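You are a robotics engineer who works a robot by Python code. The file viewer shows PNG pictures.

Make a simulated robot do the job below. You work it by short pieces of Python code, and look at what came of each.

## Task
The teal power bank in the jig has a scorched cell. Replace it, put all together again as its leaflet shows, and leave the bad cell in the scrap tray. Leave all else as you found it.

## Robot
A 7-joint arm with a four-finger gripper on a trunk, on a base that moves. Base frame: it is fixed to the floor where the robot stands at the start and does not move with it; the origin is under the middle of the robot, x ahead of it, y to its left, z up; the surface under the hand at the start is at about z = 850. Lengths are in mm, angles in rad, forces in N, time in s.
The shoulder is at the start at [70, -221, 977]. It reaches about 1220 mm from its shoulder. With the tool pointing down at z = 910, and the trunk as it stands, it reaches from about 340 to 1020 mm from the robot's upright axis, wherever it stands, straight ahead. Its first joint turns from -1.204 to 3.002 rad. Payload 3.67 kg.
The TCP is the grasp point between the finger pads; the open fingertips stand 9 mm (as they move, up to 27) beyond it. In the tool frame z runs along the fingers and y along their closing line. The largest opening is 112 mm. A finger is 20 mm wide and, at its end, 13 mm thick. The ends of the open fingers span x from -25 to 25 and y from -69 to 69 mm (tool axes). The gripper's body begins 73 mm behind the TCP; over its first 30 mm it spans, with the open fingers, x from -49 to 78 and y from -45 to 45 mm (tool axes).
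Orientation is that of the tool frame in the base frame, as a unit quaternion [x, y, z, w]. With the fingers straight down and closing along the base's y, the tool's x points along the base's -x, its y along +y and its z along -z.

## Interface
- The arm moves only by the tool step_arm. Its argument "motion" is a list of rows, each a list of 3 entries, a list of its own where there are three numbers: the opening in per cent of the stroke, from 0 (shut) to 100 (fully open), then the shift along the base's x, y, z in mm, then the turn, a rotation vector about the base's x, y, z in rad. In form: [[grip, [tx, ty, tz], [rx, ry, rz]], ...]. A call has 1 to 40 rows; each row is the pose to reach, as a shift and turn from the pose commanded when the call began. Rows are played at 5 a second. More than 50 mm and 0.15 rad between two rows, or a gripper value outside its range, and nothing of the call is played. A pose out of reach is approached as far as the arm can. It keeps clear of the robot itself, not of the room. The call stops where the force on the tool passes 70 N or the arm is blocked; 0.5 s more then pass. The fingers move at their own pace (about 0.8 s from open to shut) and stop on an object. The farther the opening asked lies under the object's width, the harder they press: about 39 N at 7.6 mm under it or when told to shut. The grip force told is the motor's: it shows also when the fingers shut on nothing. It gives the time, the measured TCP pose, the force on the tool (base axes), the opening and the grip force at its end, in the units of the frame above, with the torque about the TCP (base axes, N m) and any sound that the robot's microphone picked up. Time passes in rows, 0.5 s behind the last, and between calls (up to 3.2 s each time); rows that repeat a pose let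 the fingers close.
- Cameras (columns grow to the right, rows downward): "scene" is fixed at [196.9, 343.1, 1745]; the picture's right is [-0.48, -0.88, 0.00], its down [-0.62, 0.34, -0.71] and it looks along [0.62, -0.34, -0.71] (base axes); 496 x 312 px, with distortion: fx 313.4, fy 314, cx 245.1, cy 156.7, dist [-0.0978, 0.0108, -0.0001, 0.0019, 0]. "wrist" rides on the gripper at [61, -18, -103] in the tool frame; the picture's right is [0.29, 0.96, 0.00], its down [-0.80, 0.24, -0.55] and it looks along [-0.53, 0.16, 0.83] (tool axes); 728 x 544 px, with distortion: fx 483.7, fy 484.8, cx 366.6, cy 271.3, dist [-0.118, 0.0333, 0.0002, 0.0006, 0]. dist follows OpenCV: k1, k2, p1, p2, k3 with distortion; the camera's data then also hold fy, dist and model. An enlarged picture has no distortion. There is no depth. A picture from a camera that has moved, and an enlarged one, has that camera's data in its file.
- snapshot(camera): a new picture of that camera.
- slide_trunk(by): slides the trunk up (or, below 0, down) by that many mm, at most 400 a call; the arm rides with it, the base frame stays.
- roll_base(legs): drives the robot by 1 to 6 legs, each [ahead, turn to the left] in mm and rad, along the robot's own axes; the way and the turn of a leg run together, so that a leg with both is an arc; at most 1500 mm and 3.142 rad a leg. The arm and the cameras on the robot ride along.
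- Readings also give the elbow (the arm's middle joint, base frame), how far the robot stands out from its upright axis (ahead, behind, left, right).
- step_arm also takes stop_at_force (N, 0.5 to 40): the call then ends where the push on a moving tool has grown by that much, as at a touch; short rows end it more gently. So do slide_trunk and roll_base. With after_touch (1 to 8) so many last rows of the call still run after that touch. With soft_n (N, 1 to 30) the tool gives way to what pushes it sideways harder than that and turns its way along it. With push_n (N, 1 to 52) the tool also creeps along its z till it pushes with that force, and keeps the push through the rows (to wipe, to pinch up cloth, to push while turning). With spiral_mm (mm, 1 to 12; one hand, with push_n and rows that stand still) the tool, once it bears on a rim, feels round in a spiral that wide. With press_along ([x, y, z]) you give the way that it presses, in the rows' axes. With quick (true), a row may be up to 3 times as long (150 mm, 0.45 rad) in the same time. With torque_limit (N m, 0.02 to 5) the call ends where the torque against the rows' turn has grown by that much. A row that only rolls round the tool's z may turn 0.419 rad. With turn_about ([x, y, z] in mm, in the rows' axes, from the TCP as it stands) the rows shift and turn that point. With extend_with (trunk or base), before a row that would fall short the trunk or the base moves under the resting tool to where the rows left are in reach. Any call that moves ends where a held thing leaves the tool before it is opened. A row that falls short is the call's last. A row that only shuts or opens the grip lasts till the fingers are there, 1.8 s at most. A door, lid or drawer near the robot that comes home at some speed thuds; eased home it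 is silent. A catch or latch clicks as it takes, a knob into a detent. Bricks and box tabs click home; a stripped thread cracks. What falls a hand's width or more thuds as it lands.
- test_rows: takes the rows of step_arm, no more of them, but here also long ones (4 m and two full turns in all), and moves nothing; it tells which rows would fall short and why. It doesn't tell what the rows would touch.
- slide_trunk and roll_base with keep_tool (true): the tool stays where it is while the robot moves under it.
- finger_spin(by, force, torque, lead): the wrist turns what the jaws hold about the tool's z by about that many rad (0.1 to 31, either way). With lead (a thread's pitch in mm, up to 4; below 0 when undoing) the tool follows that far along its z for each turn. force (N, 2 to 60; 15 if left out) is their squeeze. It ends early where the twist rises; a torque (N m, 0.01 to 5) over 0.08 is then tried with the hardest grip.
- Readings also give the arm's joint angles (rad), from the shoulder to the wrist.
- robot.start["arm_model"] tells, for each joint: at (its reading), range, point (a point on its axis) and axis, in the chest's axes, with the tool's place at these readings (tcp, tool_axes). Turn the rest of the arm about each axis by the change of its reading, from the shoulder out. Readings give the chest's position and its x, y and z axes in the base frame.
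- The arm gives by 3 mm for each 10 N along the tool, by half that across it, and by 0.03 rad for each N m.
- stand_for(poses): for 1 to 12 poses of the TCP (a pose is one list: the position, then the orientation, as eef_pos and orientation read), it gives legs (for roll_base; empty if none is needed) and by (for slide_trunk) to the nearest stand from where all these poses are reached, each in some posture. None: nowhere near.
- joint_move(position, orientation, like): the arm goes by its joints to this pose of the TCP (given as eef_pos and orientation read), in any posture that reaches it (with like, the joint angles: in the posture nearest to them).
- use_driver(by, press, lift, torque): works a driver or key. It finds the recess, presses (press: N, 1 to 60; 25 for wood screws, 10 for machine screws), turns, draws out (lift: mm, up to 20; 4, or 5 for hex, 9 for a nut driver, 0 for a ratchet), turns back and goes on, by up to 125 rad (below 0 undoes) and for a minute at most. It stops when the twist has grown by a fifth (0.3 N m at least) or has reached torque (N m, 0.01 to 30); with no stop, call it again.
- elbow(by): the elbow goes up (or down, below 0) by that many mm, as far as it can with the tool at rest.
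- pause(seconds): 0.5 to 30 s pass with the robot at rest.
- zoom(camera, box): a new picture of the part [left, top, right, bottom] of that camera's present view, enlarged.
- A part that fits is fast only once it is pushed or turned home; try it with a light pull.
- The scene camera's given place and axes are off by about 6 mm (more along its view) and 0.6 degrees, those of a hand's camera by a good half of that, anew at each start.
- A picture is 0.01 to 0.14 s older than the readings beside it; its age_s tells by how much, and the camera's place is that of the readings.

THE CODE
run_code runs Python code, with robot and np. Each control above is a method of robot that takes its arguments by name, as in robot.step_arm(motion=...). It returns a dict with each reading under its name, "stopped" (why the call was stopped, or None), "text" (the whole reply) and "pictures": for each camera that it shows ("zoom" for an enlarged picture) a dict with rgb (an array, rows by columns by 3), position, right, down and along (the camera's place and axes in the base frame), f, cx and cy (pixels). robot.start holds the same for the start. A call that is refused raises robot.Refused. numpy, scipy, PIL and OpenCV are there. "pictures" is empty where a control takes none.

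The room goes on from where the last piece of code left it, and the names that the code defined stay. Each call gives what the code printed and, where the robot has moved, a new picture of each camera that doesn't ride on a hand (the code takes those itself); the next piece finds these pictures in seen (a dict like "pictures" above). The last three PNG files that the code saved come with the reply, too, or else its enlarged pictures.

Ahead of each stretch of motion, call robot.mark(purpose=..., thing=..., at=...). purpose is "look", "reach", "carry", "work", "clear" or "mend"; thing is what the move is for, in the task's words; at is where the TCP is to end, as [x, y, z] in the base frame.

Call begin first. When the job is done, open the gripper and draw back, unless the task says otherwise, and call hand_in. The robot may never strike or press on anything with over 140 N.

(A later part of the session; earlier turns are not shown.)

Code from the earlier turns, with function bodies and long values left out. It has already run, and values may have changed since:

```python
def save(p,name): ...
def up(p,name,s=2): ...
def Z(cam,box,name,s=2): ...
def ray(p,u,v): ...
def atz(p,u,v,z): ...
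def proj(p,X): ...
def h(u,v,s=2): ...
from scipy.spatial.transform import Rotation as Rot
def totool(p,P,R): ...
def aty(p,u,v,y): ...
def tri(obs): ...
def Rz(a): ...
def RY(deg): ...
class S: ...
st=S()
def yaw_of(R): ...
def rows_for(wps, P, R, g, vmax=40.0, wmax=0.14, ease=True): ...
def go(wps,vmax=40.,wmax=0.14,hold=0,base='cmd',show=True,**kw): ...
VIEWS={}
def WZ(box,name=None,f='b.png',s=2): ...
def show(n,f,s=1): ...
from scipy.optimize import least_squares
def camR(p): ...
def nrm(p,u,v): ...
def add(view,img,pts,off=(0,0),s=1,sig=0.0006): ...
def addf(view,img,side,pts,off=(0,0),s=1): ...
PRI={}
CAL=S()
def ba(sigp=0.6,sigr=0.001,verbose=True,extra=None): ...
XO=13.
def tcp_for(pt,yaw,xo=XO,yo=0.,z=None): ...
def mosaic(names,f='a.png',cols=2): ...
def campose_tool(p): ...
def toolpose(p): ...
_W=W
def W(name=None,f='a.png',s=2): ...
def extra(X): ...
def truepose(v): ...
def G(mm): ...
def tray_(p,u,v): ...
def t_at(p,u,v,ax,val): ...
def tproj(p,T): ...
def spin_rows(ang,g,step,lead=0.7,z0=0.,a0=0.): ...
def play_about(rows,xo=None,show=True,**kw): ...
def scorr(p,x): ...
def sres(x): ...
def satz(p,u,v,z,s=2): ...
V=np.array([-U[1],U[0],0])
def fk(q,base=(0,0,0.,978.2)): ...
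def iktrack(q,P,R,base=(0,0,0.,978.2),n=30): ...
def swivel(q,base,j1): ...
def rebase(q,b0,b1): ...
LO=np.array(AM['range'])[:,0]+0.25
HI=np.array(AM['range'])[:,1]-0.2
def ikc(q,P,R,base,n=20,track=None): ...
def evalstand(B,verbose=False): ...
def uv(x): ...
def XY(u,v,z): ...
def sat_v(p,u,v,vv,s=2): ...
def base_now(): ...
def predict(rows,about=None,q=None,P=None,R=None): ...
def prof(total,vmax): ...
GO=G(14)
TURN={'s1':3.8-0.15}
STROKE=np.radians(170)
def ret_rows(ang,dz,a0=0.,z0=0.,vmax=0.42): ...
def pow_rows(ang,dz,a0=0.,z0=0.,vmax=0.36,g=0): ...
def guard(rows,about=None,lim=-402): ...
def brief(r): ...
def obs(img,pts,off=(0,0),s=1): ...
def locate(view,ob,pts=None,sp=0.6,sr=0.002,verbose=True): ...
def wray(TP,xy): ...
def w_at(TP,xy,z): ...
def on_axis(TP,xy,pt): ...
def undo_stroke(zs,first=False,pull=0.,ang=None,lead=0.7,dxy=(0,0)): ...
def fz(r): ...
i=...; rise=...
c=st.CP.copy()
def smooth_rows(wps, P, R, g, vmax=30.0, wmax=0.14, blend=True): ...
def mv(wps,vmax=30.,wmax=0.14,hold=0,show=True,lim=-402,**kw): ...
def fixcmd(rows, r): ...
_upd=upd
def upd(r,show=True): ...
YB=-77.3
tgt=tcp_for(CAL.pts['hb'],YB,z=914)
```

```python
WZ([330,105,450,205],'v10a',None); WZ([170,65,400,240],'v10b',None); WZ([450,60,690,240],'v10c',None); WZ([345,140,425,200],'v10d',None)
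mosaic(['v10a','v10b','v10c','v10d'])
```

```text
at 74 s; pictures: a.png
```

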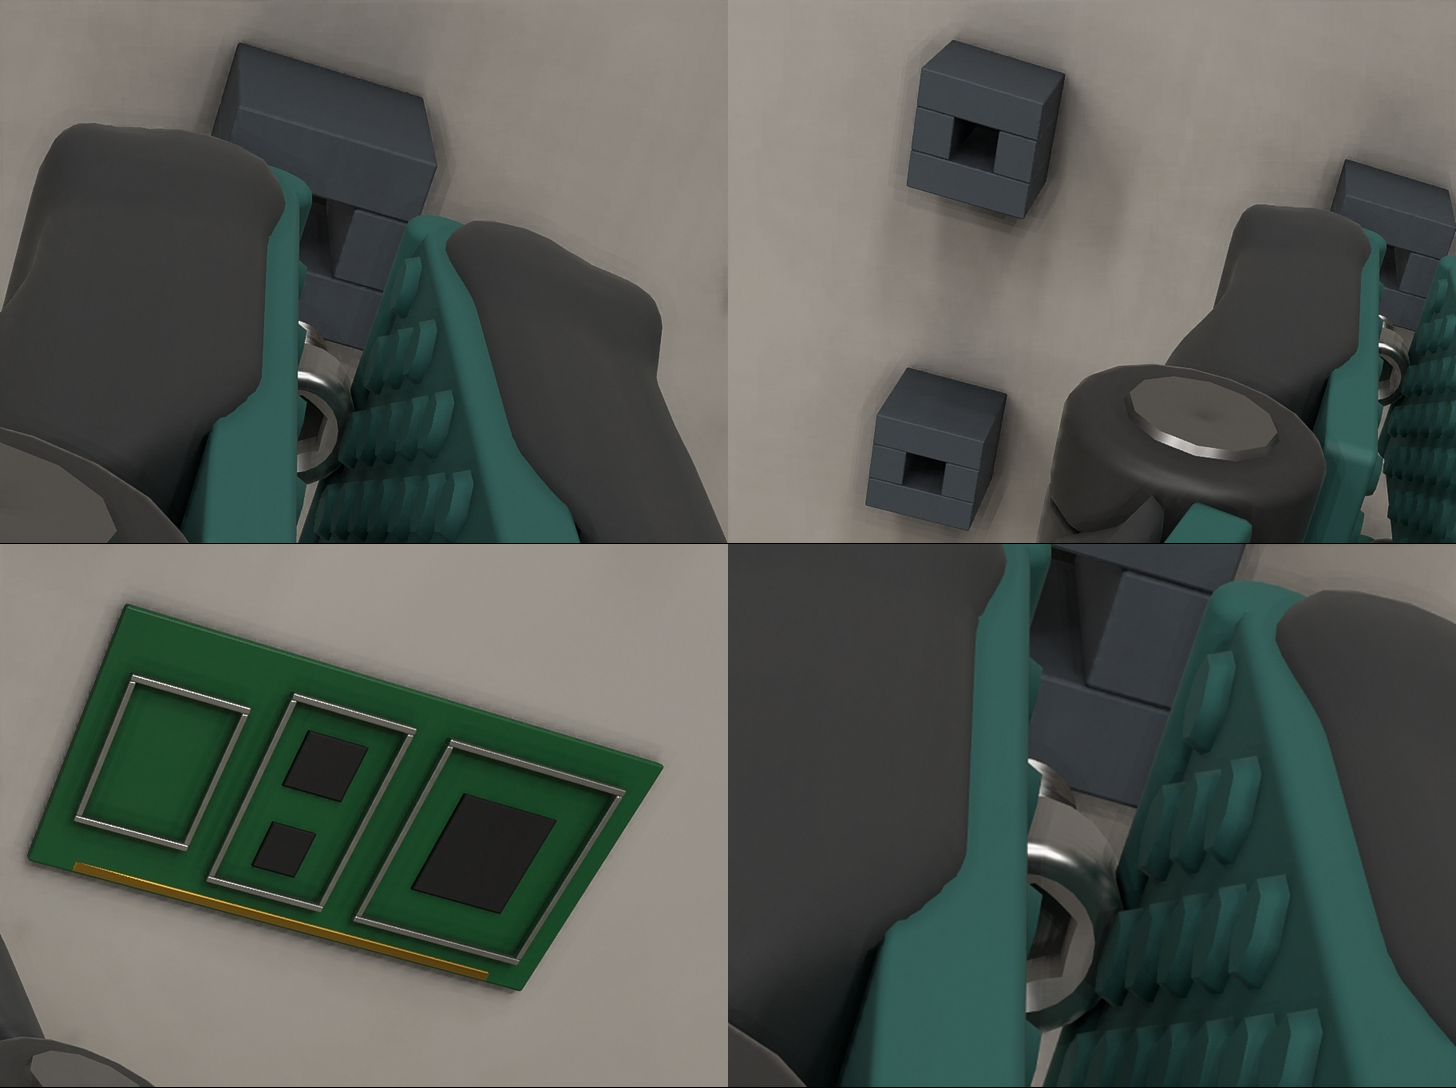

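```python
add('v10','v10b',dict(hd=(974.5,145.5),hc=(925,473)),(728,0))
add('v10','v10c',dict(gFL=(124,607),gBL=(664,768),gBR=(520,991),gFR=(27,859)),(0,544))
add('v10','v10a',dict(hbA=(356,209),hbB=(333,277)))
add('v9','v9c',dict(s2=(1066,282),lFL=(1247,377)),(728,0))
for k in('hbA','hbB'): PRI[k]=PRI['ha']
for v in('v9','v10'): VIEWS[v]['CP']=VIEWS[v]['CP']+[0,0.5,0.5]
def extra(X):
    z=[X[k][2] for k in('s1','s2','s3','s4')]; zh=[X[k][2] for k in('ha','hb','hc','hd','hbA','hbB')]
    return np.r_[(z-np.mean(z))/0.1,(zh-np.mean(zh))/0.1,(X['lBR'][2]-X['lBL'][2])/0.2,(X['lFL'][2]-X['lBL'][2])/0.2]
ef=ba(sigp=0.6,sigr=0.002,extra=extra)
for k in('s1','s2','s3','s4','ha','hb','hc','hd','hbA','hbB','gFL','gFR','gBL','gBR'): print(k,CAL.pts[k].round(2),uv(CAL.pts[k]))
TP=truepose('v10'); print(TP[0],st.CP-TP[0],TP[1][:2,2])
def circ_tool(img,pts,z,off=(0,0),s=1,r=None):
    Q=np.array([t_at(VIEWS[img],*h(u-off[0],v-off[1],s),2,z)[:2] for u,v in pts])
    f=lambda x:np.linalg.norm(Q-x[:2],axis=1)-(r or x[2])
    so=least_squares(f,np.r_[Q.mean(0)+[0,-1],2.3]); return so.x.round(2),so.fun.round(2)
print(circ_tool('v3a',[(316,299),(354,336),(316,374),(279,336),(343,310),(290,362)],23.8))
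pts=[(1030,873),(1062,885),(1085,910),(1095,945),(1087,985),(1060,1007),(1030,1014)]
for z in(21,22,23): print(z,circ_tool('v10d',pts,z,(728,544)),circ_tool('v10d',pts,z,(728,544),r=2.25)[0])
print('hb in tool',TP[1].T@(CAL.pts['hb']-TP[0]))
for z in(30,32,34,36): print(z,t_at(VIEWS['v10d'],1030-728,757-544,2,z))
```

```text
mount [1.64 0.44 1.23 1.92 5.77 1.51] sd [0.26 0.26 0.82 1.32 1.21 1.96] rms 0.71 fing 0.55 zt {'v0': (111.8, np.float64(7.68)), 'v1': (61.0, np.float64(23.23)), 'v2': (24.8, np.float64(25.2)), 'v3': (15.1, np.float64(24.59))} [0.11 0.18]
v0 [0.17 0.32 0.14 0.26 1.07 1.87]
v1 [-0.15  0.01 -0.56  0.94 -0.39  0.9 ]
v10 [-0.16 -0.45  0.28 -1.39  0.92 -0.85]
v2 [ 0.39 -0.32  0.42  0.78 -1.53 -0.35]
v3 [-0.01  0.28  0.44  0.29 -2.04 -0.93]
v5 [ 0.06  0.47 -0.24 -1.36  1.69 -0.52]
v6 [ 0.04 -0.24 -0.16  1.2   0.05 -0.5 ]
v9 [-0.33 -0.06  0.05  0.01  0.12 -0.29]
bad []
s1 [645.3  121.84 955.02] [656.3 -23.  955. ]
s2 [602.35 112.21 955.  ] [612.3 -23.  955. ]
s3 [625.76   9.03 955.02] [ 612.4 -128.8  955. ]
s4 [668.6   18.65 955.06] [ 656.3 -128.8  955.1]
ha [609.81 223.86 863.47] [644.1  84.3 863.5]
hb [600.58 262.74 863.47] [643.7 124.3 863.5]
hc [566.25 213.83 863.46] [599.4  84.1 863.5]
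hd [557.45 252.74 863.47] [599.4 124.  863.5]
hbA [603.15 265.3  863.47] [646.7 126.2 863.5]
hbB [604.1  260.92 863.47] [646.7 121.7 863.5]
gFL [622.98 299.68 851.07] [673.6 155.4 851.1]
gFR [631.04 269.15 850.65] [674.8 123.8 850.6]
gBL [692.2  317.26 851.56] [745.  157.3 851.6]
gBR [700.09 286.74 851.2 ] [746.  125.8 851.2]
[602.9873514  249.08987774 915.13141323] [ 0.0634998  -1.04109587 -1.13141323] [ 0.00047787 -0.00167893]
(array([12.44, -0.16,  2.21]), array([ 0.08, -0.07,  0.09, -0.05, -0.01, -0.04]))
21 (array([1.319e+01, 1.000e-02, 2.340e+00]), array([ 0.04,  0.  , -0.05, -0.05,  0.1 ,  0.03, -0.07])) [13.23  0.11  2.3 ]
22 (array([12.79,  0.15,  2.35]), array([ 0.04,  0.  , -0.05, -0.05,  0.1 ,  0.03, -0.07])) [12.83  0.28  2.3 ]
23 (array([12.39,  0.29,  2.37]), array([ 0.04,  0.  , -0.06, -0.05,  0.1 ,  0.03, -0.07])) [12.43  0.44  2.3 ]
hb in tool [13.9351897   0.66290857 51.63807391]
30 [15.83175879 -0.31236051 30.        ]
32 [15.1213557  -0.05060297 32.        ]
34 [14.41095262  0.21115458 34.        ]
36 [13.70054953  0.47291212 36.        ]
at 74 s; pictures: none, as the robot has not moved
```

```python
HS={'ha':XY(644.1,84.2,863.5),'hb':XY(644.1,124.1,863.5),'hc':XY(599.4,84.1,863.5),'hd':XY(599.4,124.0,863.5)}
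def down(dxy,legs,force=3.,g=None,show=True):
    # legs: list of (depth, step); xy correction is made within the first leg
    g=st.g if g is None else g; rows=[]; z0=0
    for j,(z,stp) in enumerate(legs):
        n=max(1,int(np.ceil(abs(z-z0)/stp)))
        for i in range(1,n+1):
            s=min(1,i/max(1,n-1)) if j==0 else 1
            rows.append([st.g+(g-st.g)*s,[dxy[0]*s,dxy[1]*s,-(z0+(z-z0)*i/n)],[0,0,0]])
        z0=z
    st.EO=0.5*st.EO+0.5*(np.mean([st.P,campose_tool(_W(None,None))[0]],0)-st.CP)
    r=robot.step_arm(motion=rows,stop_at_force=force); upd(r,show); st.g=g
    if r['stopped']:
        z=np.mean([st.P[2],campose_tool(_W(None,None))[0][2]])-st.EO[2]; print('  went down',round(st.CP[2]-z,2)); st.CP=np.r_[st.CP[:2]+dxy[:2],z]
    else: st.CP=st.CP+rows[-1][1]
    return r
d=HS['hb']-(TP[0]+TP[1]@[12.85,0,51.6]); print(d)
r=down(d,[(15,4.5),(27.5,1.2)])
W('v11',None); WZ([330,105,450,205],'v11a',None); WZ([170,65,400,240],'v11b',None); mosaic(['v11a','v11b'])
```

```text
[ 0.88151526  1.13010409 -0.00909447]
t 76.8 P [605.  249.1 889. ] yaw -77.18 F [-0.5, -0.1, 3.5] T [0.01, 0.04, -0.02] op 6.1 gf 37.7 stop: None []
at 77 s; pictures: scene, a.png
```

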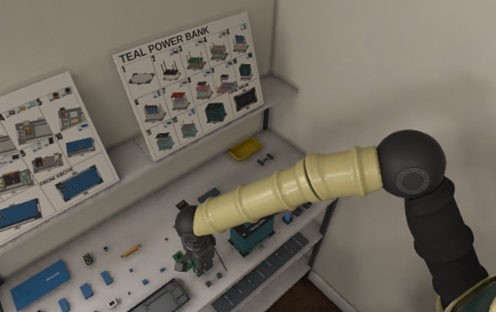

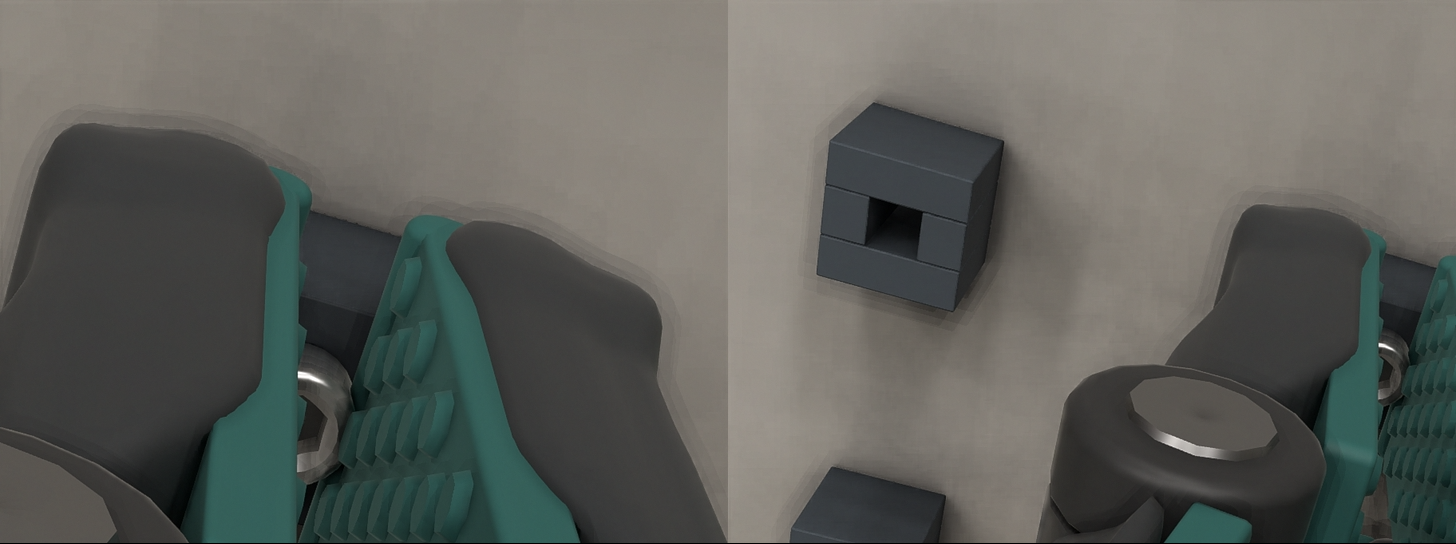

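```python
STAND={'hb':(st.CP.copy(),st.CR.copy())}
def release(dz=1.2,g=GO):
    rows=[[g,[0,0,dz],[0,0,0]]]*2
    return rows
def mv2(pre,wps,vmax=30.,wmax=0.14,post=None,show=True,lim=-402,**kw):
    # pre: leading rows (shift only), then a smooth path
    g0=pre[-1][0] if pre else st.g; t0=np.array(pre[-1][1]) if pre else np.zeros(3)
    rows,last=smooth_rows(wps,st.CP+t0,st.CR,g0,vmax,wmax)
    rows=list(pre)+[[g,(np.array(t)+t0).tolist(),a] for g,t,a in rows]
    if post: rows+=[[g,rows[-1][1],rows[-1][2]] for g in post]
    pr=guard(rows,lim=lim); assert len(rows)<=40,len(rows)
    r=robot.step_arm(motion=rows,**kw); upd(r,show); st.g=rows[-1][0]
    if r['stopped']: fixcmd(rows,r)
    else: st.CP=last[0].copy(); st.CR=last[1].as_matrix()
    if show: print('  ev',int(np.array(r['elbow'])@V),'wrist u max',int(pr['wu']))
    return r
robot.mark(purpose='clear',thing='back left lid screw',at=(st.CP+[0,0,20]).tolist())
c=st.CP.copy()
mv2(release(),[(c+[0,0,14],None,GO)],vmax=12)
WZ([330,105,450,205],'v12a',None)
tg=tcp_for(CAL.pts['s2'],-60,z=995)+[0,-1,-1]
robot.mark(purpose='reach',thing='front left lid screw',at=[float(tg[0]),float(tg[1]),977])
mv([(XY(630,70,985),RY(-70),G(18)),(XY(615,20,1000),RY(-63),None),(tg,RY(-60),None)],vmax=35)
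r=robot.slide_trunk(by=385,keep_tool=True); upd(r); print(r['joint angles'],r['elbow'],r['chest position'],st.CP)
W('v13'); up(VIEWS['v12a'],'b.png',1)
```

```text
t 78.1 P [603.4 250.9 901.9] yaw -77.18 F [-0.1, 0.3, 1.0] T [-0.01, -0.03, -0.03] op 13.8 gf 0.1 stop: None []
  ev -155 wrist u max 644
t 80.0 P [610.2  99.5 995.5] yaw -60.10 F [1.3, -0.1, 0.3] T [-0.07, 0.01, 0.02] op 17.2 gf 0.1 stop: None []
  ev -307 wrist u max 642
t 86.1 P [609.6 100.2 993.7] yaw -60.10 F [-0.1, 0.1, -0.2] T [-0.02, -0.03, -0.01] op 17.2 gf 0.1 stop: None []
[2.229, -0.229, 0.49, 1.894, -0.665, -0.419, 2.149] [486.1, -86.9, 1642.4] [0.5, 0.4, 1361.0] [608.84538167  99.95504644 994.        ]
at 86 s; pictures: scene, a.png, b.png
```

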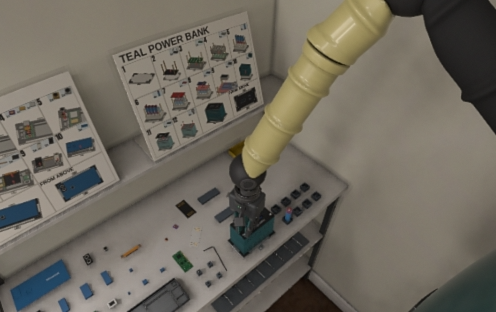

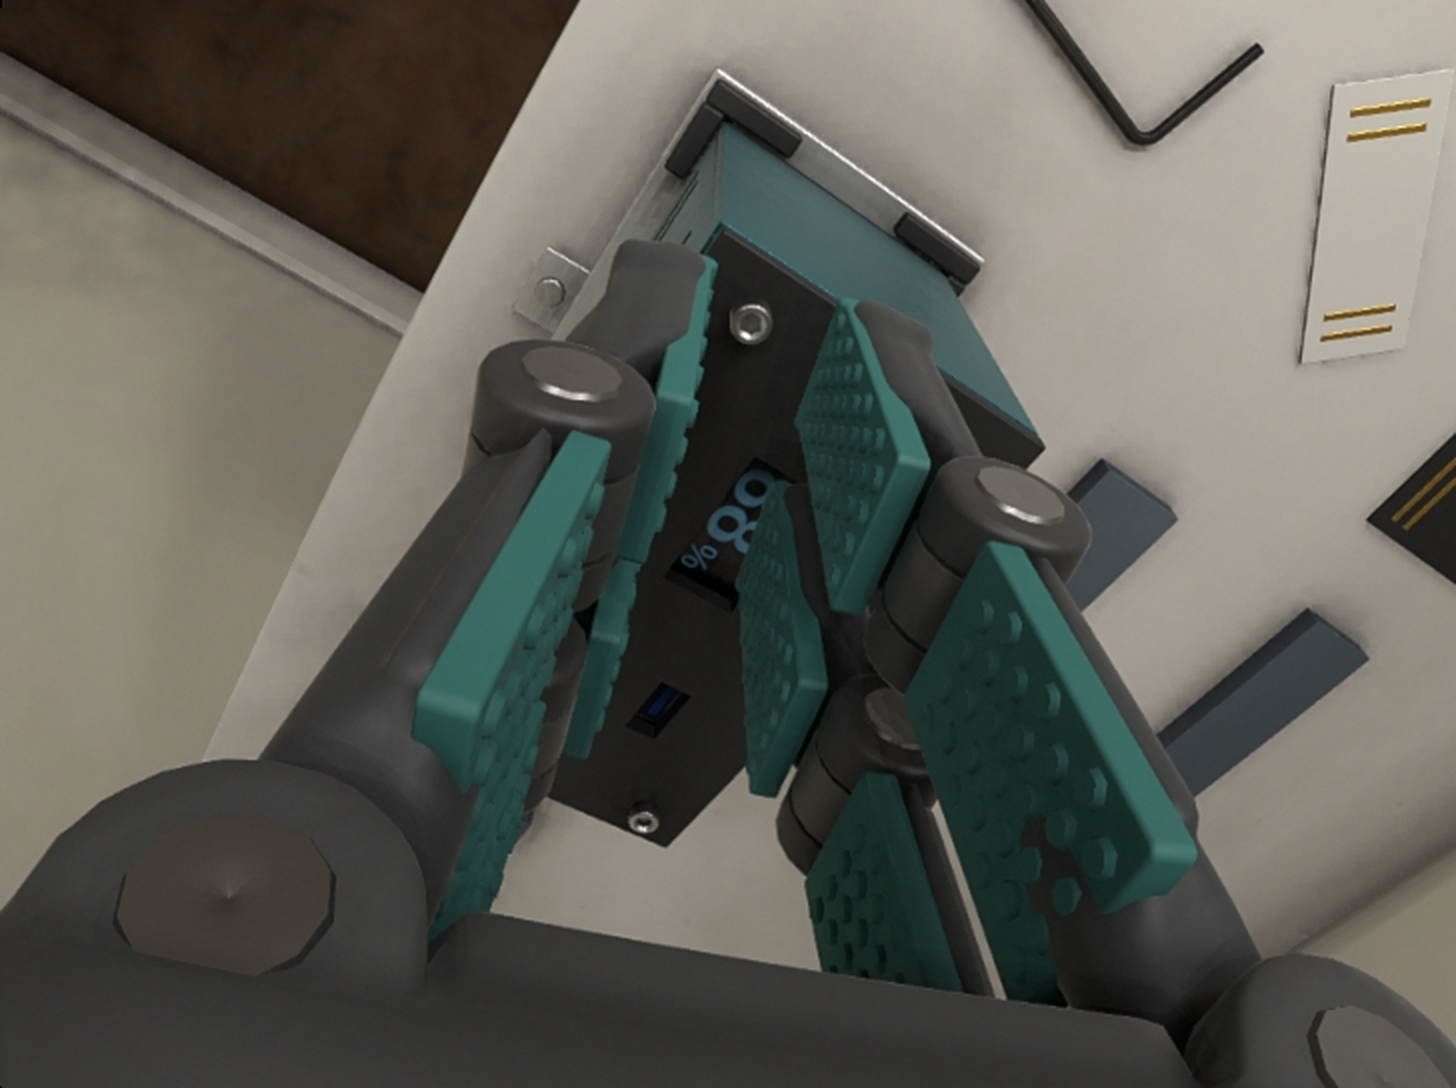

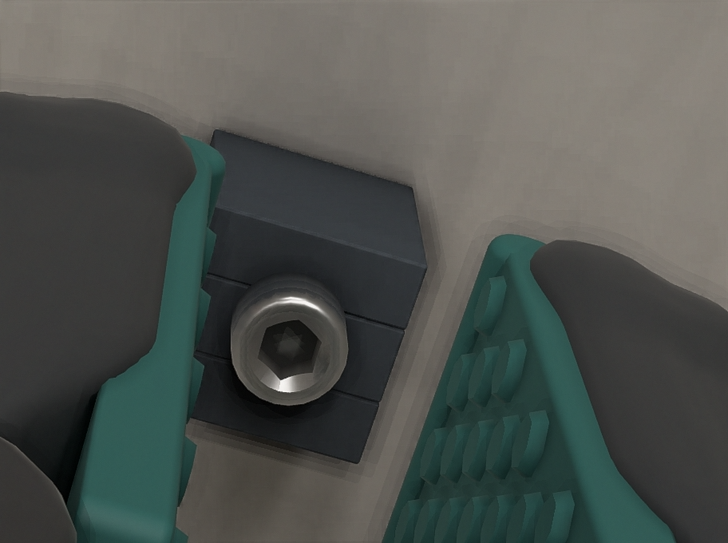

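```python
WZ([325,105,445,195],'v13a',None); WZ([265,370,385,460],'v13b',None); WZ([480,20,728,280],'v13c',None); mosaic(['v13a','v13b','v13c'])
```

```text
at 86 s; pictures: a.png
```

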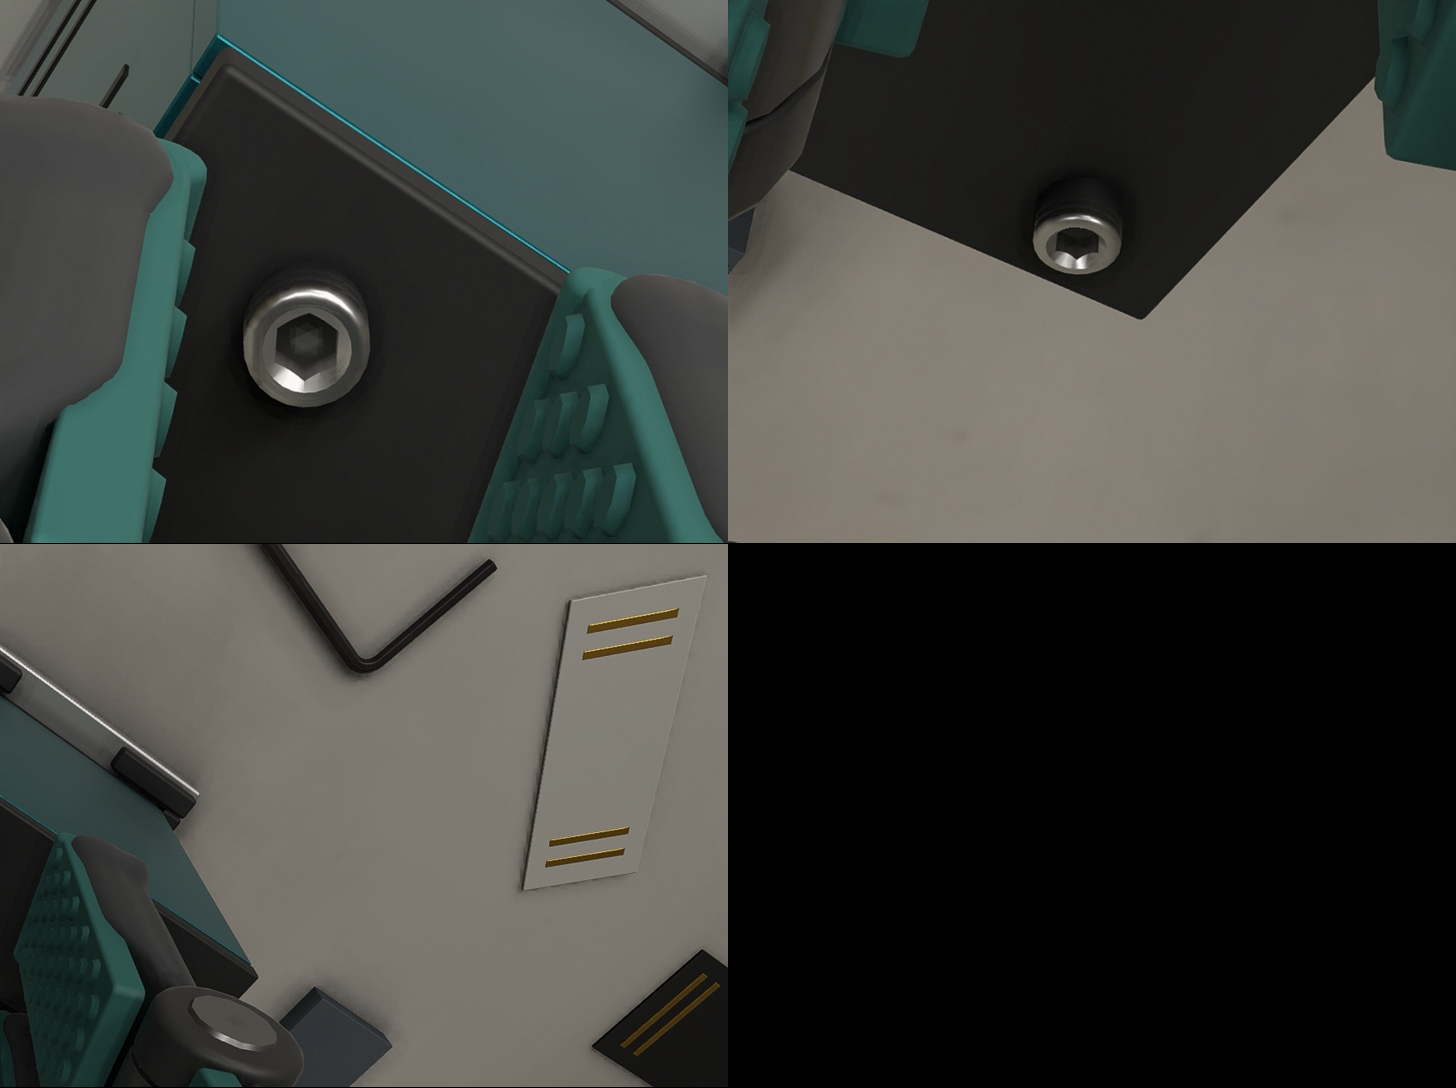

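```python
from scipy.ndimage import map_coordinates,gaussian_filter
def tprojN(p,T):
    c=(np.asarray(T,float)-CAL.t)@CAL.R
    return np.stack([p['f']*c[...,0]/c[...,2]+p['cx'],p['f']*c[...,1]/c[...,2]+p['cy']],-1)
def samp(g,px): return map_coordinates(g,[px[...,1],px[...,0]],order=1,mode='nearest')
def findhead(p,z,c0=(13,0),rng=2.5):
    g=np.log(gaussian_filter(np.asarray(p['rgb'],float).mean(2),0.8)+15)
    th=np.linspace(0,2*np.pi,60,endpoint=False); D=np.stack([np.cos(th),np.sin(th)],1)
    far=np.cos(th-np.radians(160))>0.1
    def score(C):
        def ring(r,dz=0): 
            T=np.concatenate([C[:,None,:]+r*D[None],np.full((len(C),60,1),z+dz)],2); return samp(g,tprojN(p,T))
        a=np.clip(np.abs(ring(2.38)-ring(2.18)),0,0.35).mean(1)
        b=np.clip(ring(3.3,0.5)-ring(3.6,0.5),0,0.5)[:,far].mean(1)
        return a+b*0.7
    c=np.array(c0,float)
    for r_,n in((rng,int(rng*16)+1),(0.15,11)):
        xs=np.linspace(-r_,r_,n); C=c+np.stack(np.meshgrid(xs,xs),-1).reshape(-1,2); s=score(C); c=C[s.argmax()]
    return c,s.max(),tprojN(p,np.r_[c,z])
for n,z,man in(('v3a',23.2,(316.5,336)),('v7a',23,(327.5,346)),('v8a',22,(333,368)),('v2a',48.5,(292,230)),('v13a',40,(306,351)),('v12a',35,(289,352))):
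    c,s,px=findhead(VIEWS[n],z); print(n,c.round(2),round(s,3),px.round(1),man)
o={**obs('v13a',dict(s2=(306,351),lFL=(226,65))),**obs('v13b',dict(s4=(1077,249),lBR=(1141,320)),(728,0)),**obs('v13c',dict(wF=(570,601),wL=(707,575),wR=(523,890),wB=(636,872),kFL=(702,951),kFR=(593,1046),lBL=(258,977)),(0,544))}
TP=locate('v13',o,sp=1.0); print(TP[1].T@(CAL.pts['s2']-TP[0]),'v3 true',truepose('v3')[0],CAL.pts['s2'])
```

```text
v3a [12.75 -0.32] 0.523 [316.1 335.2] (316.5, 336)
v7a [12.4  0.5] 0.54 [328.  345.8] (327.5, 346)
v8a [11.56  1.1 ] 0.561 [334.  368.8] (333, 368)
v2a [10.97 -1.56] 0.506 [291.3 232.5] (292, 230)
v13a [12.32  0.1 ] 0.61 [306.3 349.4] (306, 351)
v12a [12.06  0.31] 0.46 [288.6 352.6] (289, 352)
v13 true [608.9  101.08 993.32] cmd-true [-0.05 -1.12  0.68] yaw -60.14 zax [0.0047 0.0004] res [-1.4 -2.2 -0.7  0.4 -0.1 -1.6  1.1  0.9  2.3  0.3 -1.9  1.5  0.  -1.6
 -2.   0.7  2.2 -2.5 -0.6  2.3  1.5  1.9]
[12.99673525 -0.30008205 38.29374441] v3 true [644.40100328 109.04086014 978.11209776] [602.34538167 112.21337669 955.00097625]
at 86 s; pictures: none, as the robot has not moved
```

```python
def ikc(q,P,R,base,n=20,track=None):
    q=np.array(q,float); Pa,Ra,_,_=fk(q,base); rv=Rot.from_matrix(R@Ra.T).as_rotvec()
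    for k in range(1,n+3):
        s=min(1,k/n); Pt=Pa+(P-Pa)*s; Rt=Rot.from_rotvec(rv*s).as_matrix()@Ra
        p,r,ps,ax=fk(q,base); J=np.vstack([np.cross(ax,p-ps).T,ax.T]); e=np.r_[Pt-p,Rot.from_matrix(Rt@r.T).as_rotvec()]
        d=np.linalg.pinv(J)@e; nl=np.linalg.svd(J)[2][-1]
        viol=np.maximum(q+d-np.maximum(HI,q),0)+np.minimum(q+d-np.minimum(LO,q),0)
        if np.any(viol!=0):
            i=np.argmax(np.abs(viol))
            if abs(nl[i])>0.05: d+=nl*np.clip(-viol[i]/nl[i],-0.3,0.3)
        q+=d
    return q
def max_ccw(pre,a0,z0,amax,lim=-396):
    v=st.CR@[XO,0,0]; q=predict(pre,v)['q'] if pre else np.array(st.r['joint angles']); B=base_now()
    P,R,_,_=fk(q,B); v=R@[XO,0,0]; a=0
    while a+0.1<=amax+1e-6:
        Rn=Rz(a+0.1); q=ikc(q,P+v-Rn@v,Rn@R,B,n=1)
        if fk(q,B)[2][3]@V<lim or q[6]<-2.6: break
        a+=0.1
    return a
def undo2(zs,ystart,amax,first=None,pull=0.):
    if first is not None:
        d=np.array(first,float); n=max(1,int(np.ceil(abs(d[2])/6)))
        rows=[[GO,[d[0]*min(1,2*s),d[1]*min(1,2*s),d[2]*s],[0,0,0]] for s in prof(abs(d[2])+0.1,6)]; a0=0; dz=d[2]; dxy=d[:2]
    else:
        a0=np.radians(ystart-st.yaw); dz=zs-st.CP[2]; rows=ret_rows(a0,dz); dxy=(0,0)
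    ang=max_ccw(rows,a0,dz,amax)
    pr=pow_rows(ang,0.7*ang/2/np.pi+pull,a0,dz)
    rows+=[[g,[dxy[0],dxy[1],t[2]],a] for g,t,a in pr]
    if pull: rows+=[rows[-1]]*2
    guard(rows,st.CR@[XO,0,0])
    r=play_about(rows,quick=True,show=False); st.yaw+=np.degrees(a0+ang); print('ang %.1f'%ang,end=' '); brief(r); return r,ang
def unscrew(name,d,ystart,amax,nmax=20,total=0.,zs=None,ymax=1e9):
    if d is not None: st.yaw=yaw_of(st.CR); zs=st.CP[2]+d[2]
    for i in range(nmax):
        rise=total*0.68/2/np.pi
        r,ang=undo2(zs+max(0,rise-1.5),ystart,amax,first=d if i==0 else None,pull=1.2 if total+st.lastang>24.5 else 0); total+=ang
        pulled=total-ang+st.lastang>24.5; st.lastang=ang
        if r['stopped'] or np.hypot(*r['contact_force'][:2])>10 or not 5<r['opening']<8: print('CHECK'); break
        if pulled and fz(r)[2]>-0.7 and total>26.5: break
    print('total',round(total,1),'zs',zs); return total,zs
st.lastang=0
d=CAL.pts['s2']-(TP[0]+TP[1]@[XO,0,23.2]); print(d)
robot.mark(purpose='work',thing='front left lid screw',at=(st.CP+d).tolist())
tot,zs=unscrew('s2',d,-70,4.2,nmax=3)
print(st.r['joint angles']); WZ([345,140,425,200],'t0','a.png',1)
```

```text
[ -0.18829394  -0.14691708 -15.09483822]
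ang 4.2 t 91.1 z 980.8 F [0.3, -0.6, 1.1] T [-0.02, 0.01, -0.01] op 0.0 ev -381 [] None
CHECK
total 4.2 zs 978.90516178167
[1.892, 0.136, 0.89, 1.916, -1.442, -0.883, -1.531]
at 91 s; pictures: scene, a.png
```

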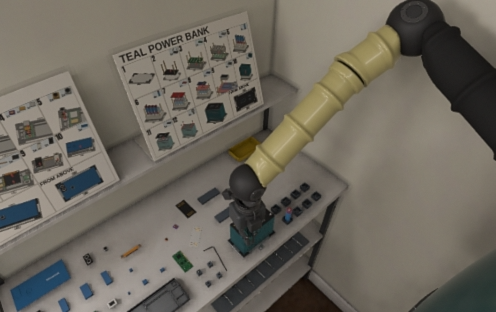

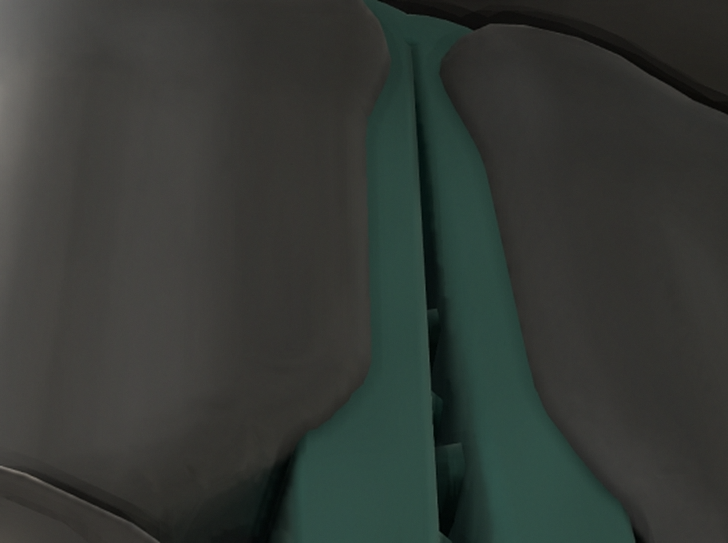

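```python
p=W('v14'); print(st.CP,campose_tool(p)[0],st.P,campose_tool(p)[1][:2,2],st.r['chest position']); Z('scene',[225,220,265,250],'b.png')
```

```text
[589.1579045  110.92073533 979.37307731] [590.11728892 112.3484985  979.44867877] [590.  111.5 980.8] [ 0.00434926 -0.00062585] [0.5, 0.2, 1361.3]
at 91 s; pictures: a.png, b.png
```

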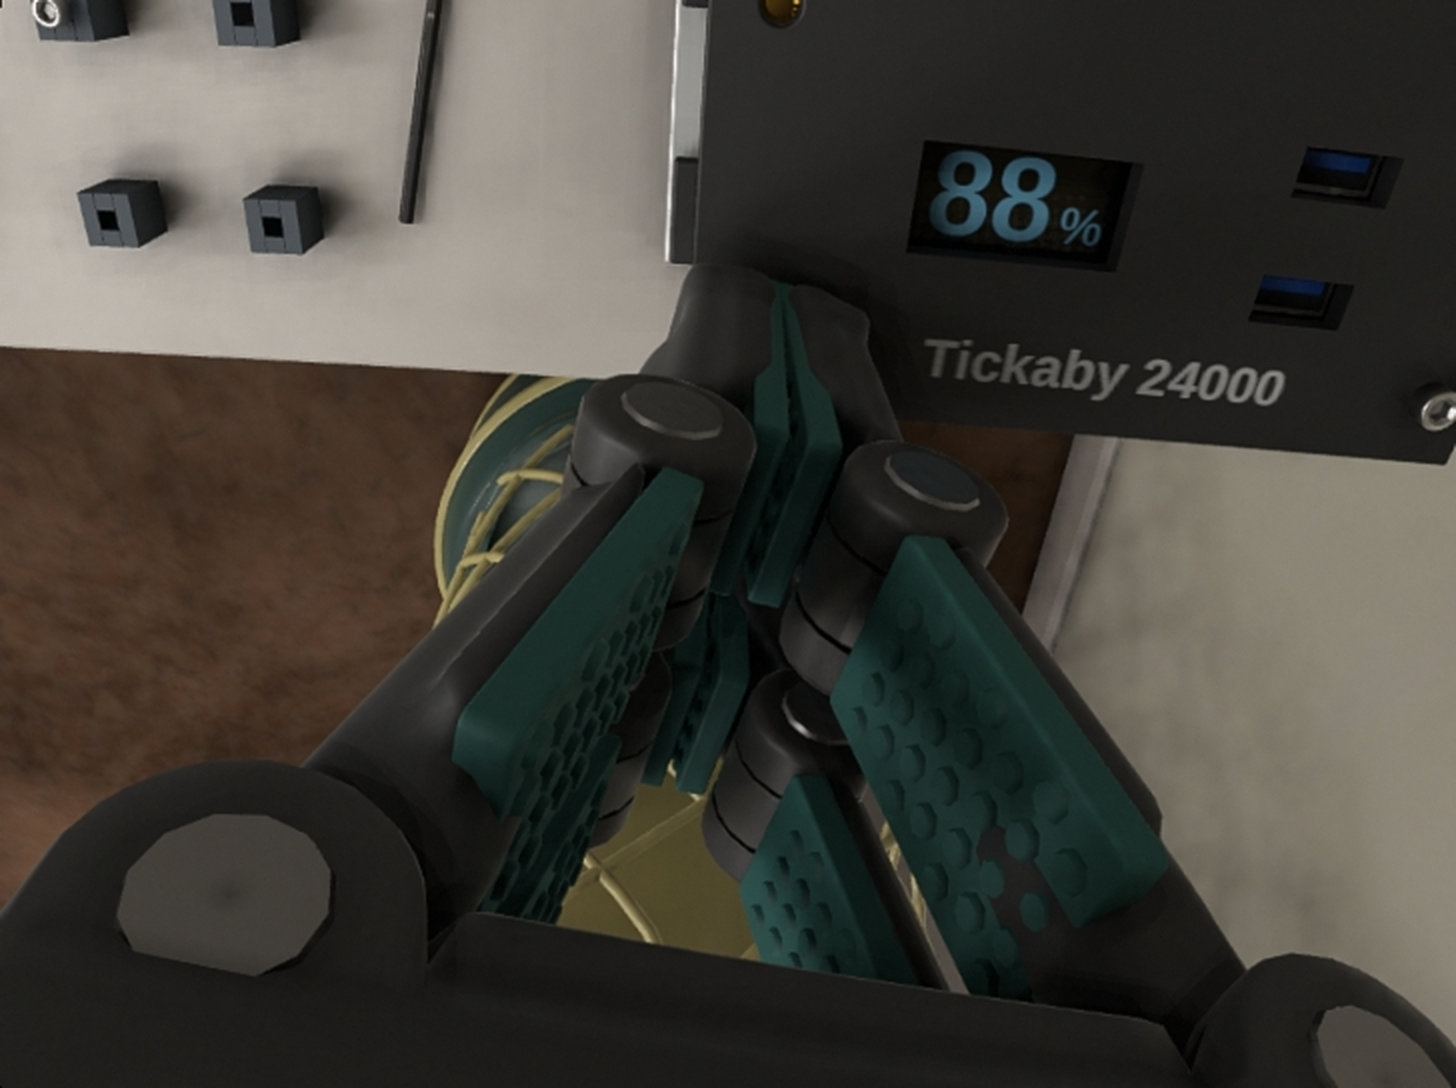

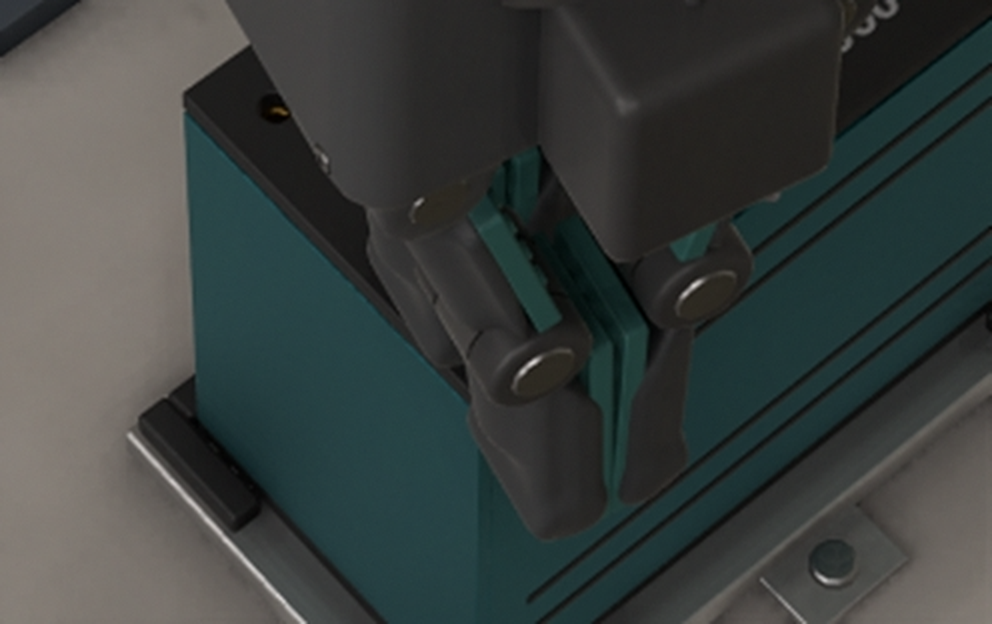

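```python
robot.mark(purpose='mend',thing='front left lid screw',at=tcp_for(CAL.pts['s2'],-60,z=977.5).tolist())
a0=np.radians(-60-st.yaw); rows=ret_rows(a0,978.7-st.CP[2]); guard(rows,st.CR@[XO,0,0])
r=play_about(rows,quick=True); st.yaw=-60
r=down(np.zeros(3),[(3,0.5)],force=2.5)
W('v15',None); WZ([315,115,455,225],'v15a',None); WZ([265,380,385,470],'v15b',None); mosaic(['v15a','v15b'])
print(st.CP,findhead(VIEWS['v15a'],23))
```

```text
t 94.6 P [609.2  99.6 981. ] yaw -60.16 F [0.6, 0.2, -0.4] T [-0.01, 0.0, -0.01] op 14.2 gf 0.0 stop: None []
t 96.1 P [609.3 100.9 977.9] yaw -60.00 F [0.1, 0.8, 0.5] T [0.05, 0.03, -0.03] op 14.2 gf 0.0 stop: stopped in row 5: the force on the tool changed by as much as was asked; the commanded pose now lies on the row's line, as far along as the tool got []
  went down 1.6
[608.65708772  99.80812936 977.10037847] (array([12.75 ,  0.685]), np.float64(0.5223002781952247), array([332.93789436, 341.28973881]))
at 96 s; pictures: scene, a.png
```

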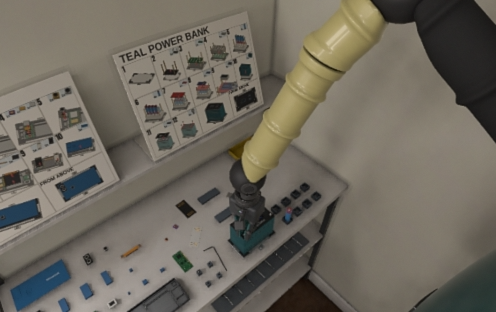

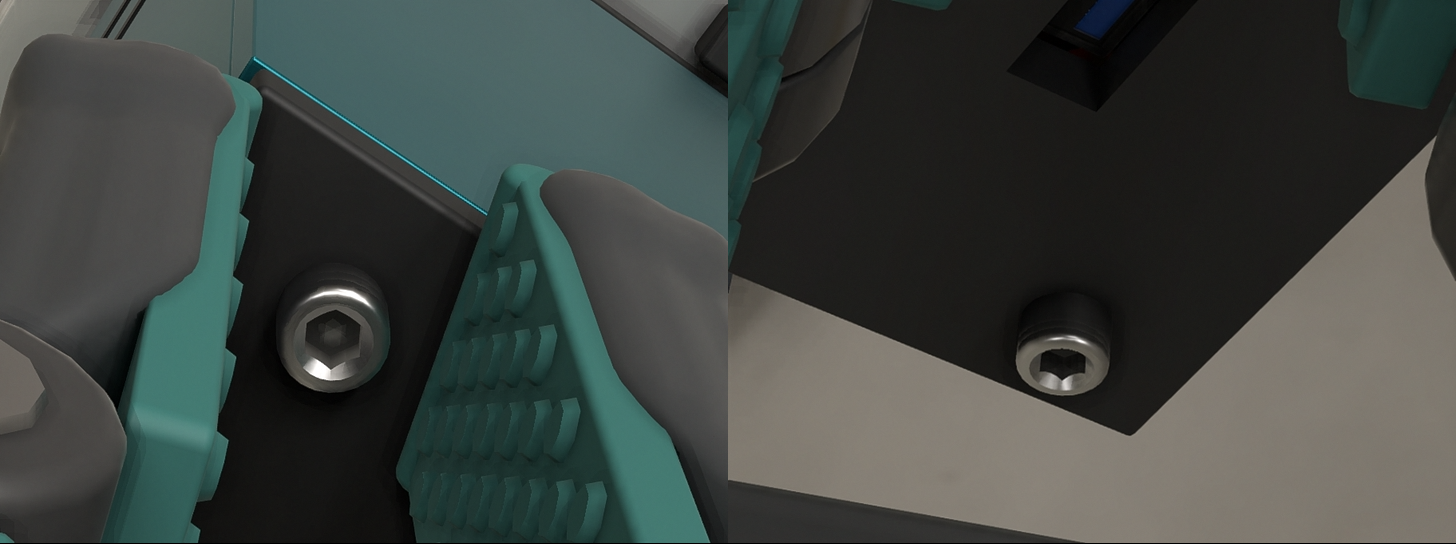

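```python
def undo2(zs,ystart,amax,first=None,pull=0.):
    if first is not None:
        d=np.array(first,float); rows=[[G(11),[d[0],d[1],0],[0,0,0]]]; a0=0; dz=-0.4; dxy=d[:2]
        ang=max_ccw(rows,a0,dz,amax)
        pr=[[0,[0,0,dz],[0,0,0]]]*2+[[0,[0,0,dz],[0,0,a]] for a in(0.04,0.1,0.2)]+pow_rows(ang-0.2,0.3*ang/2/np.pi,0.2,dz)[2:]
    else:
        a0=np.radians(ystart-st.yaw); dz=zs-st.CP[2]; rows=ret_rows(a0,dz); dxy=(0,0)
        ang=max_ccw(rows,a0,dz,amax)
        pr=pow_rows(ang,0.6*ang/2/np.pi+pull,a0,dz)
    rows+=[[g,[dxy[0],dxy[1],t[2]],a] for g,t,a in pr]
    if pull: rows+=[rows[-1]]*2
    guard(rows,st.CR@[XO,0,0])
    r=play_about(rows,quick=True,show=False); st.yaw+=np.degrees(a0+ang); print('ang %.1f'%ang,end=' '); brief(r); return r,ang
def unscrew(name,d,ystart,amax,nmax=20,total=0.,zs=None):
    if d is not None: st.yaw=yaw_of(st.CR); zs=st.CP[2]; st.lastang=0
    for i in range(nmax):
        rise=total*0.68/2/np.pi; pulled=total+st.lastang>25.5
        r,ang=undo2(zs+max(0,rise-1.5),ystart,amax,first=d if i==0 else None,pull=1.2 if pulled else 0); total+=ang; st.lastang=ang
        if r['stopped'] or np.hypot(*r['contact_force'][:2])>10 or not 5<r['opening']<8: print('CHECK'); break
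        if pulled and fz(r)[2]>-0.7 and total>26.5: break
    print('total',round(total,1),'zs',zs); return total,zs
def centre(img,z=23):
    c,s,_=findhead(VIEWS[img],z); d=st.CR@np.r_[c-[XO,0],0]; print('head',c.round(2),round(s,2)); return d
robot.mark(purpose='work',thing='front left lid screw',at=st.CP.tolist())
tot,zs=unscrew('s2',centre('v15a'),-70,4.3,nmax=2)
print(st.r['joint angles']); WZ([345,140,425,200],'t0','a.png',1)
```

```text
head [12.75  0.68] 0.52
ang 4.3 t 100.8 z 980.1 F [-1.1, 1.2, 2.6] T [0.01, 0.01, -0.03] op 5.5 ev -386 [] None
ang 4.3 t 107.5 z 979.6 F [-0.1, 1.4, 0.0] T [0.06, -0.04, 0.02] op 5.5 ev -370 [] None
total 8.6 zs 977.1003784723265
[1.915, 0.112, 0.862, 1.909, -1.408, -0.85, -1.47]
at 108 s; pictures: scene, a.png
```

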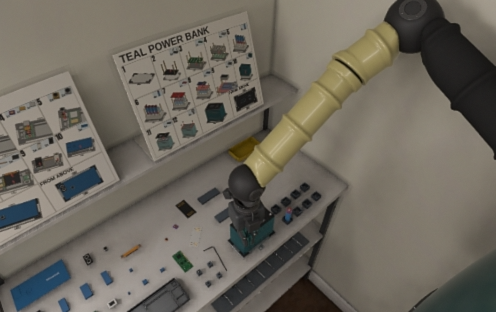

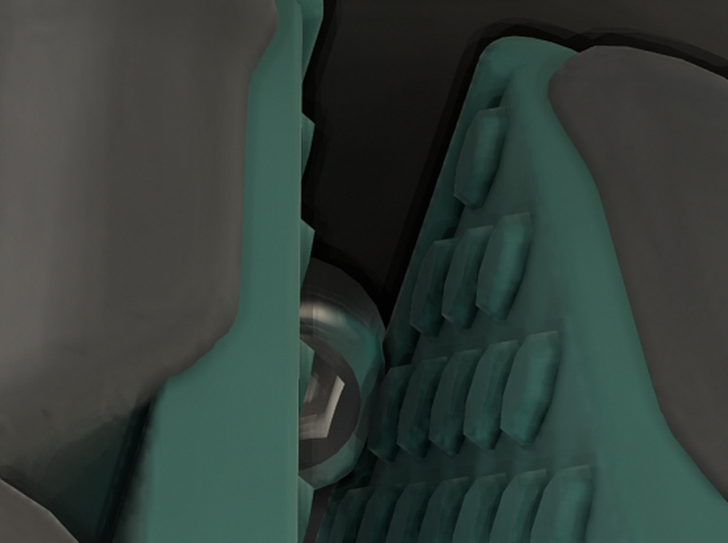

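```python
tot,zs=unscrew('s2',None,-70,4.3,nmax=7,total=tot,zs=zs)
WZ([345,140,425,200],'t0','a.png',1); print(st.CP,st.yaw)
```

```text
ang 4.3 t 114.2 z 979.9 F [-2.1, 1.0, 1.0] T [0.08, 0.01, 0.0] op 5.5 ev -370 [] None
ang 4.3 t 121.1 z 980.1 F [-0.5, 0.6, 4.4] T [0.06, -0.08, 0.05] op 5.5 ev -377 [] None
ang 4.3 t 127.8 z 979.3 F [0.9, 0.7, 1.7] T [-0.02, -0.02, 0.02] op 5.5 ev -378 [] None
ang 4.3 t 134.5 z 979.6 F [-1.3, 1.1, -0.5] T [0.02, 0.01, 0.01] op 5.7 ev -381 ['mean force: [-1.59, 1.35, 0.62]'] None
ang 4.3 t 141.3 z 981.4 F [-1.1, -0.1, 0.6] T [0.0, 0.05, 0.0] op 6.5 ev -383 ['mean force: [-0.86, 0.55, -0.07]'] None
total 30.1 zs 977.1003784723265
[589.90137024 112.01510391 980.00321255] 176.37185190625405
at 141 s; pictures: scene, a.png
```

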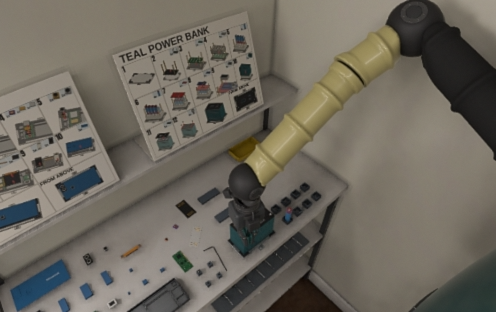

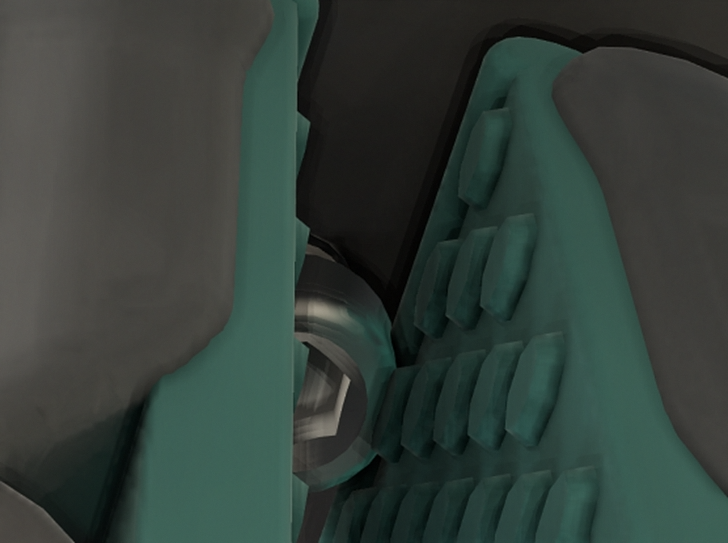

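```python
def liftout():
    c=st.CP.copy()
    rows=[[0,[0,0,z],[0,0,0]] for z in(1,2,3.5,6,10,14)]
    st.EO=np.mean([st.P,campose_tool(_W(None,None))[0]],0)-st.CP
    r=robot.step_arm(motion=rows,stop_at_force=5); upd(r)
    if r['stopped']: fixcmd(rows,r); return False
    st.CP=c+[0,0,14]; return True
robot.mark(purpose='carry',thing='front left lid screw',at=tcp_for(HS['hd'],YB,z=889).tolist())
if liftout():
    tgt=tcp_for(HS['hd'],YB,z=909)+[0,-1,0]
    mv([(XY(603,15,998),RY(110),0),(XY(600,85,985),RY(10),0),(tgt+[0,0,25],RY(YB),0),(tgt,None,0)],vmax=25,wmax=0.3,quick=True)
    W('v16',None); WZ([330,105,450,205],'v16a',None); WZ([500,90,728,300],'v16b',None); WZ([345,140,425,200],'v16d',None); mosaic(['v16a','v16b','v16d','v16'])
```

```text
t 142.9 P [590.6 112.  995.9] yaw 176.33 F [0.6, 0.1, 0.0] T [-0.02, -0.03, -0.02] op 6.5 gf 38.3 stop: None []
t 146.9 P [560.6 241.4 909.3] yaw -77.34 F [-0.1, -1.1, -0.1] T [-0.03, -0.01, 0.01] op 6.0 gf 38.2 stop: None []
  ev -123 wrist u max 602
at 147 s; pictures: scene, a.png
```

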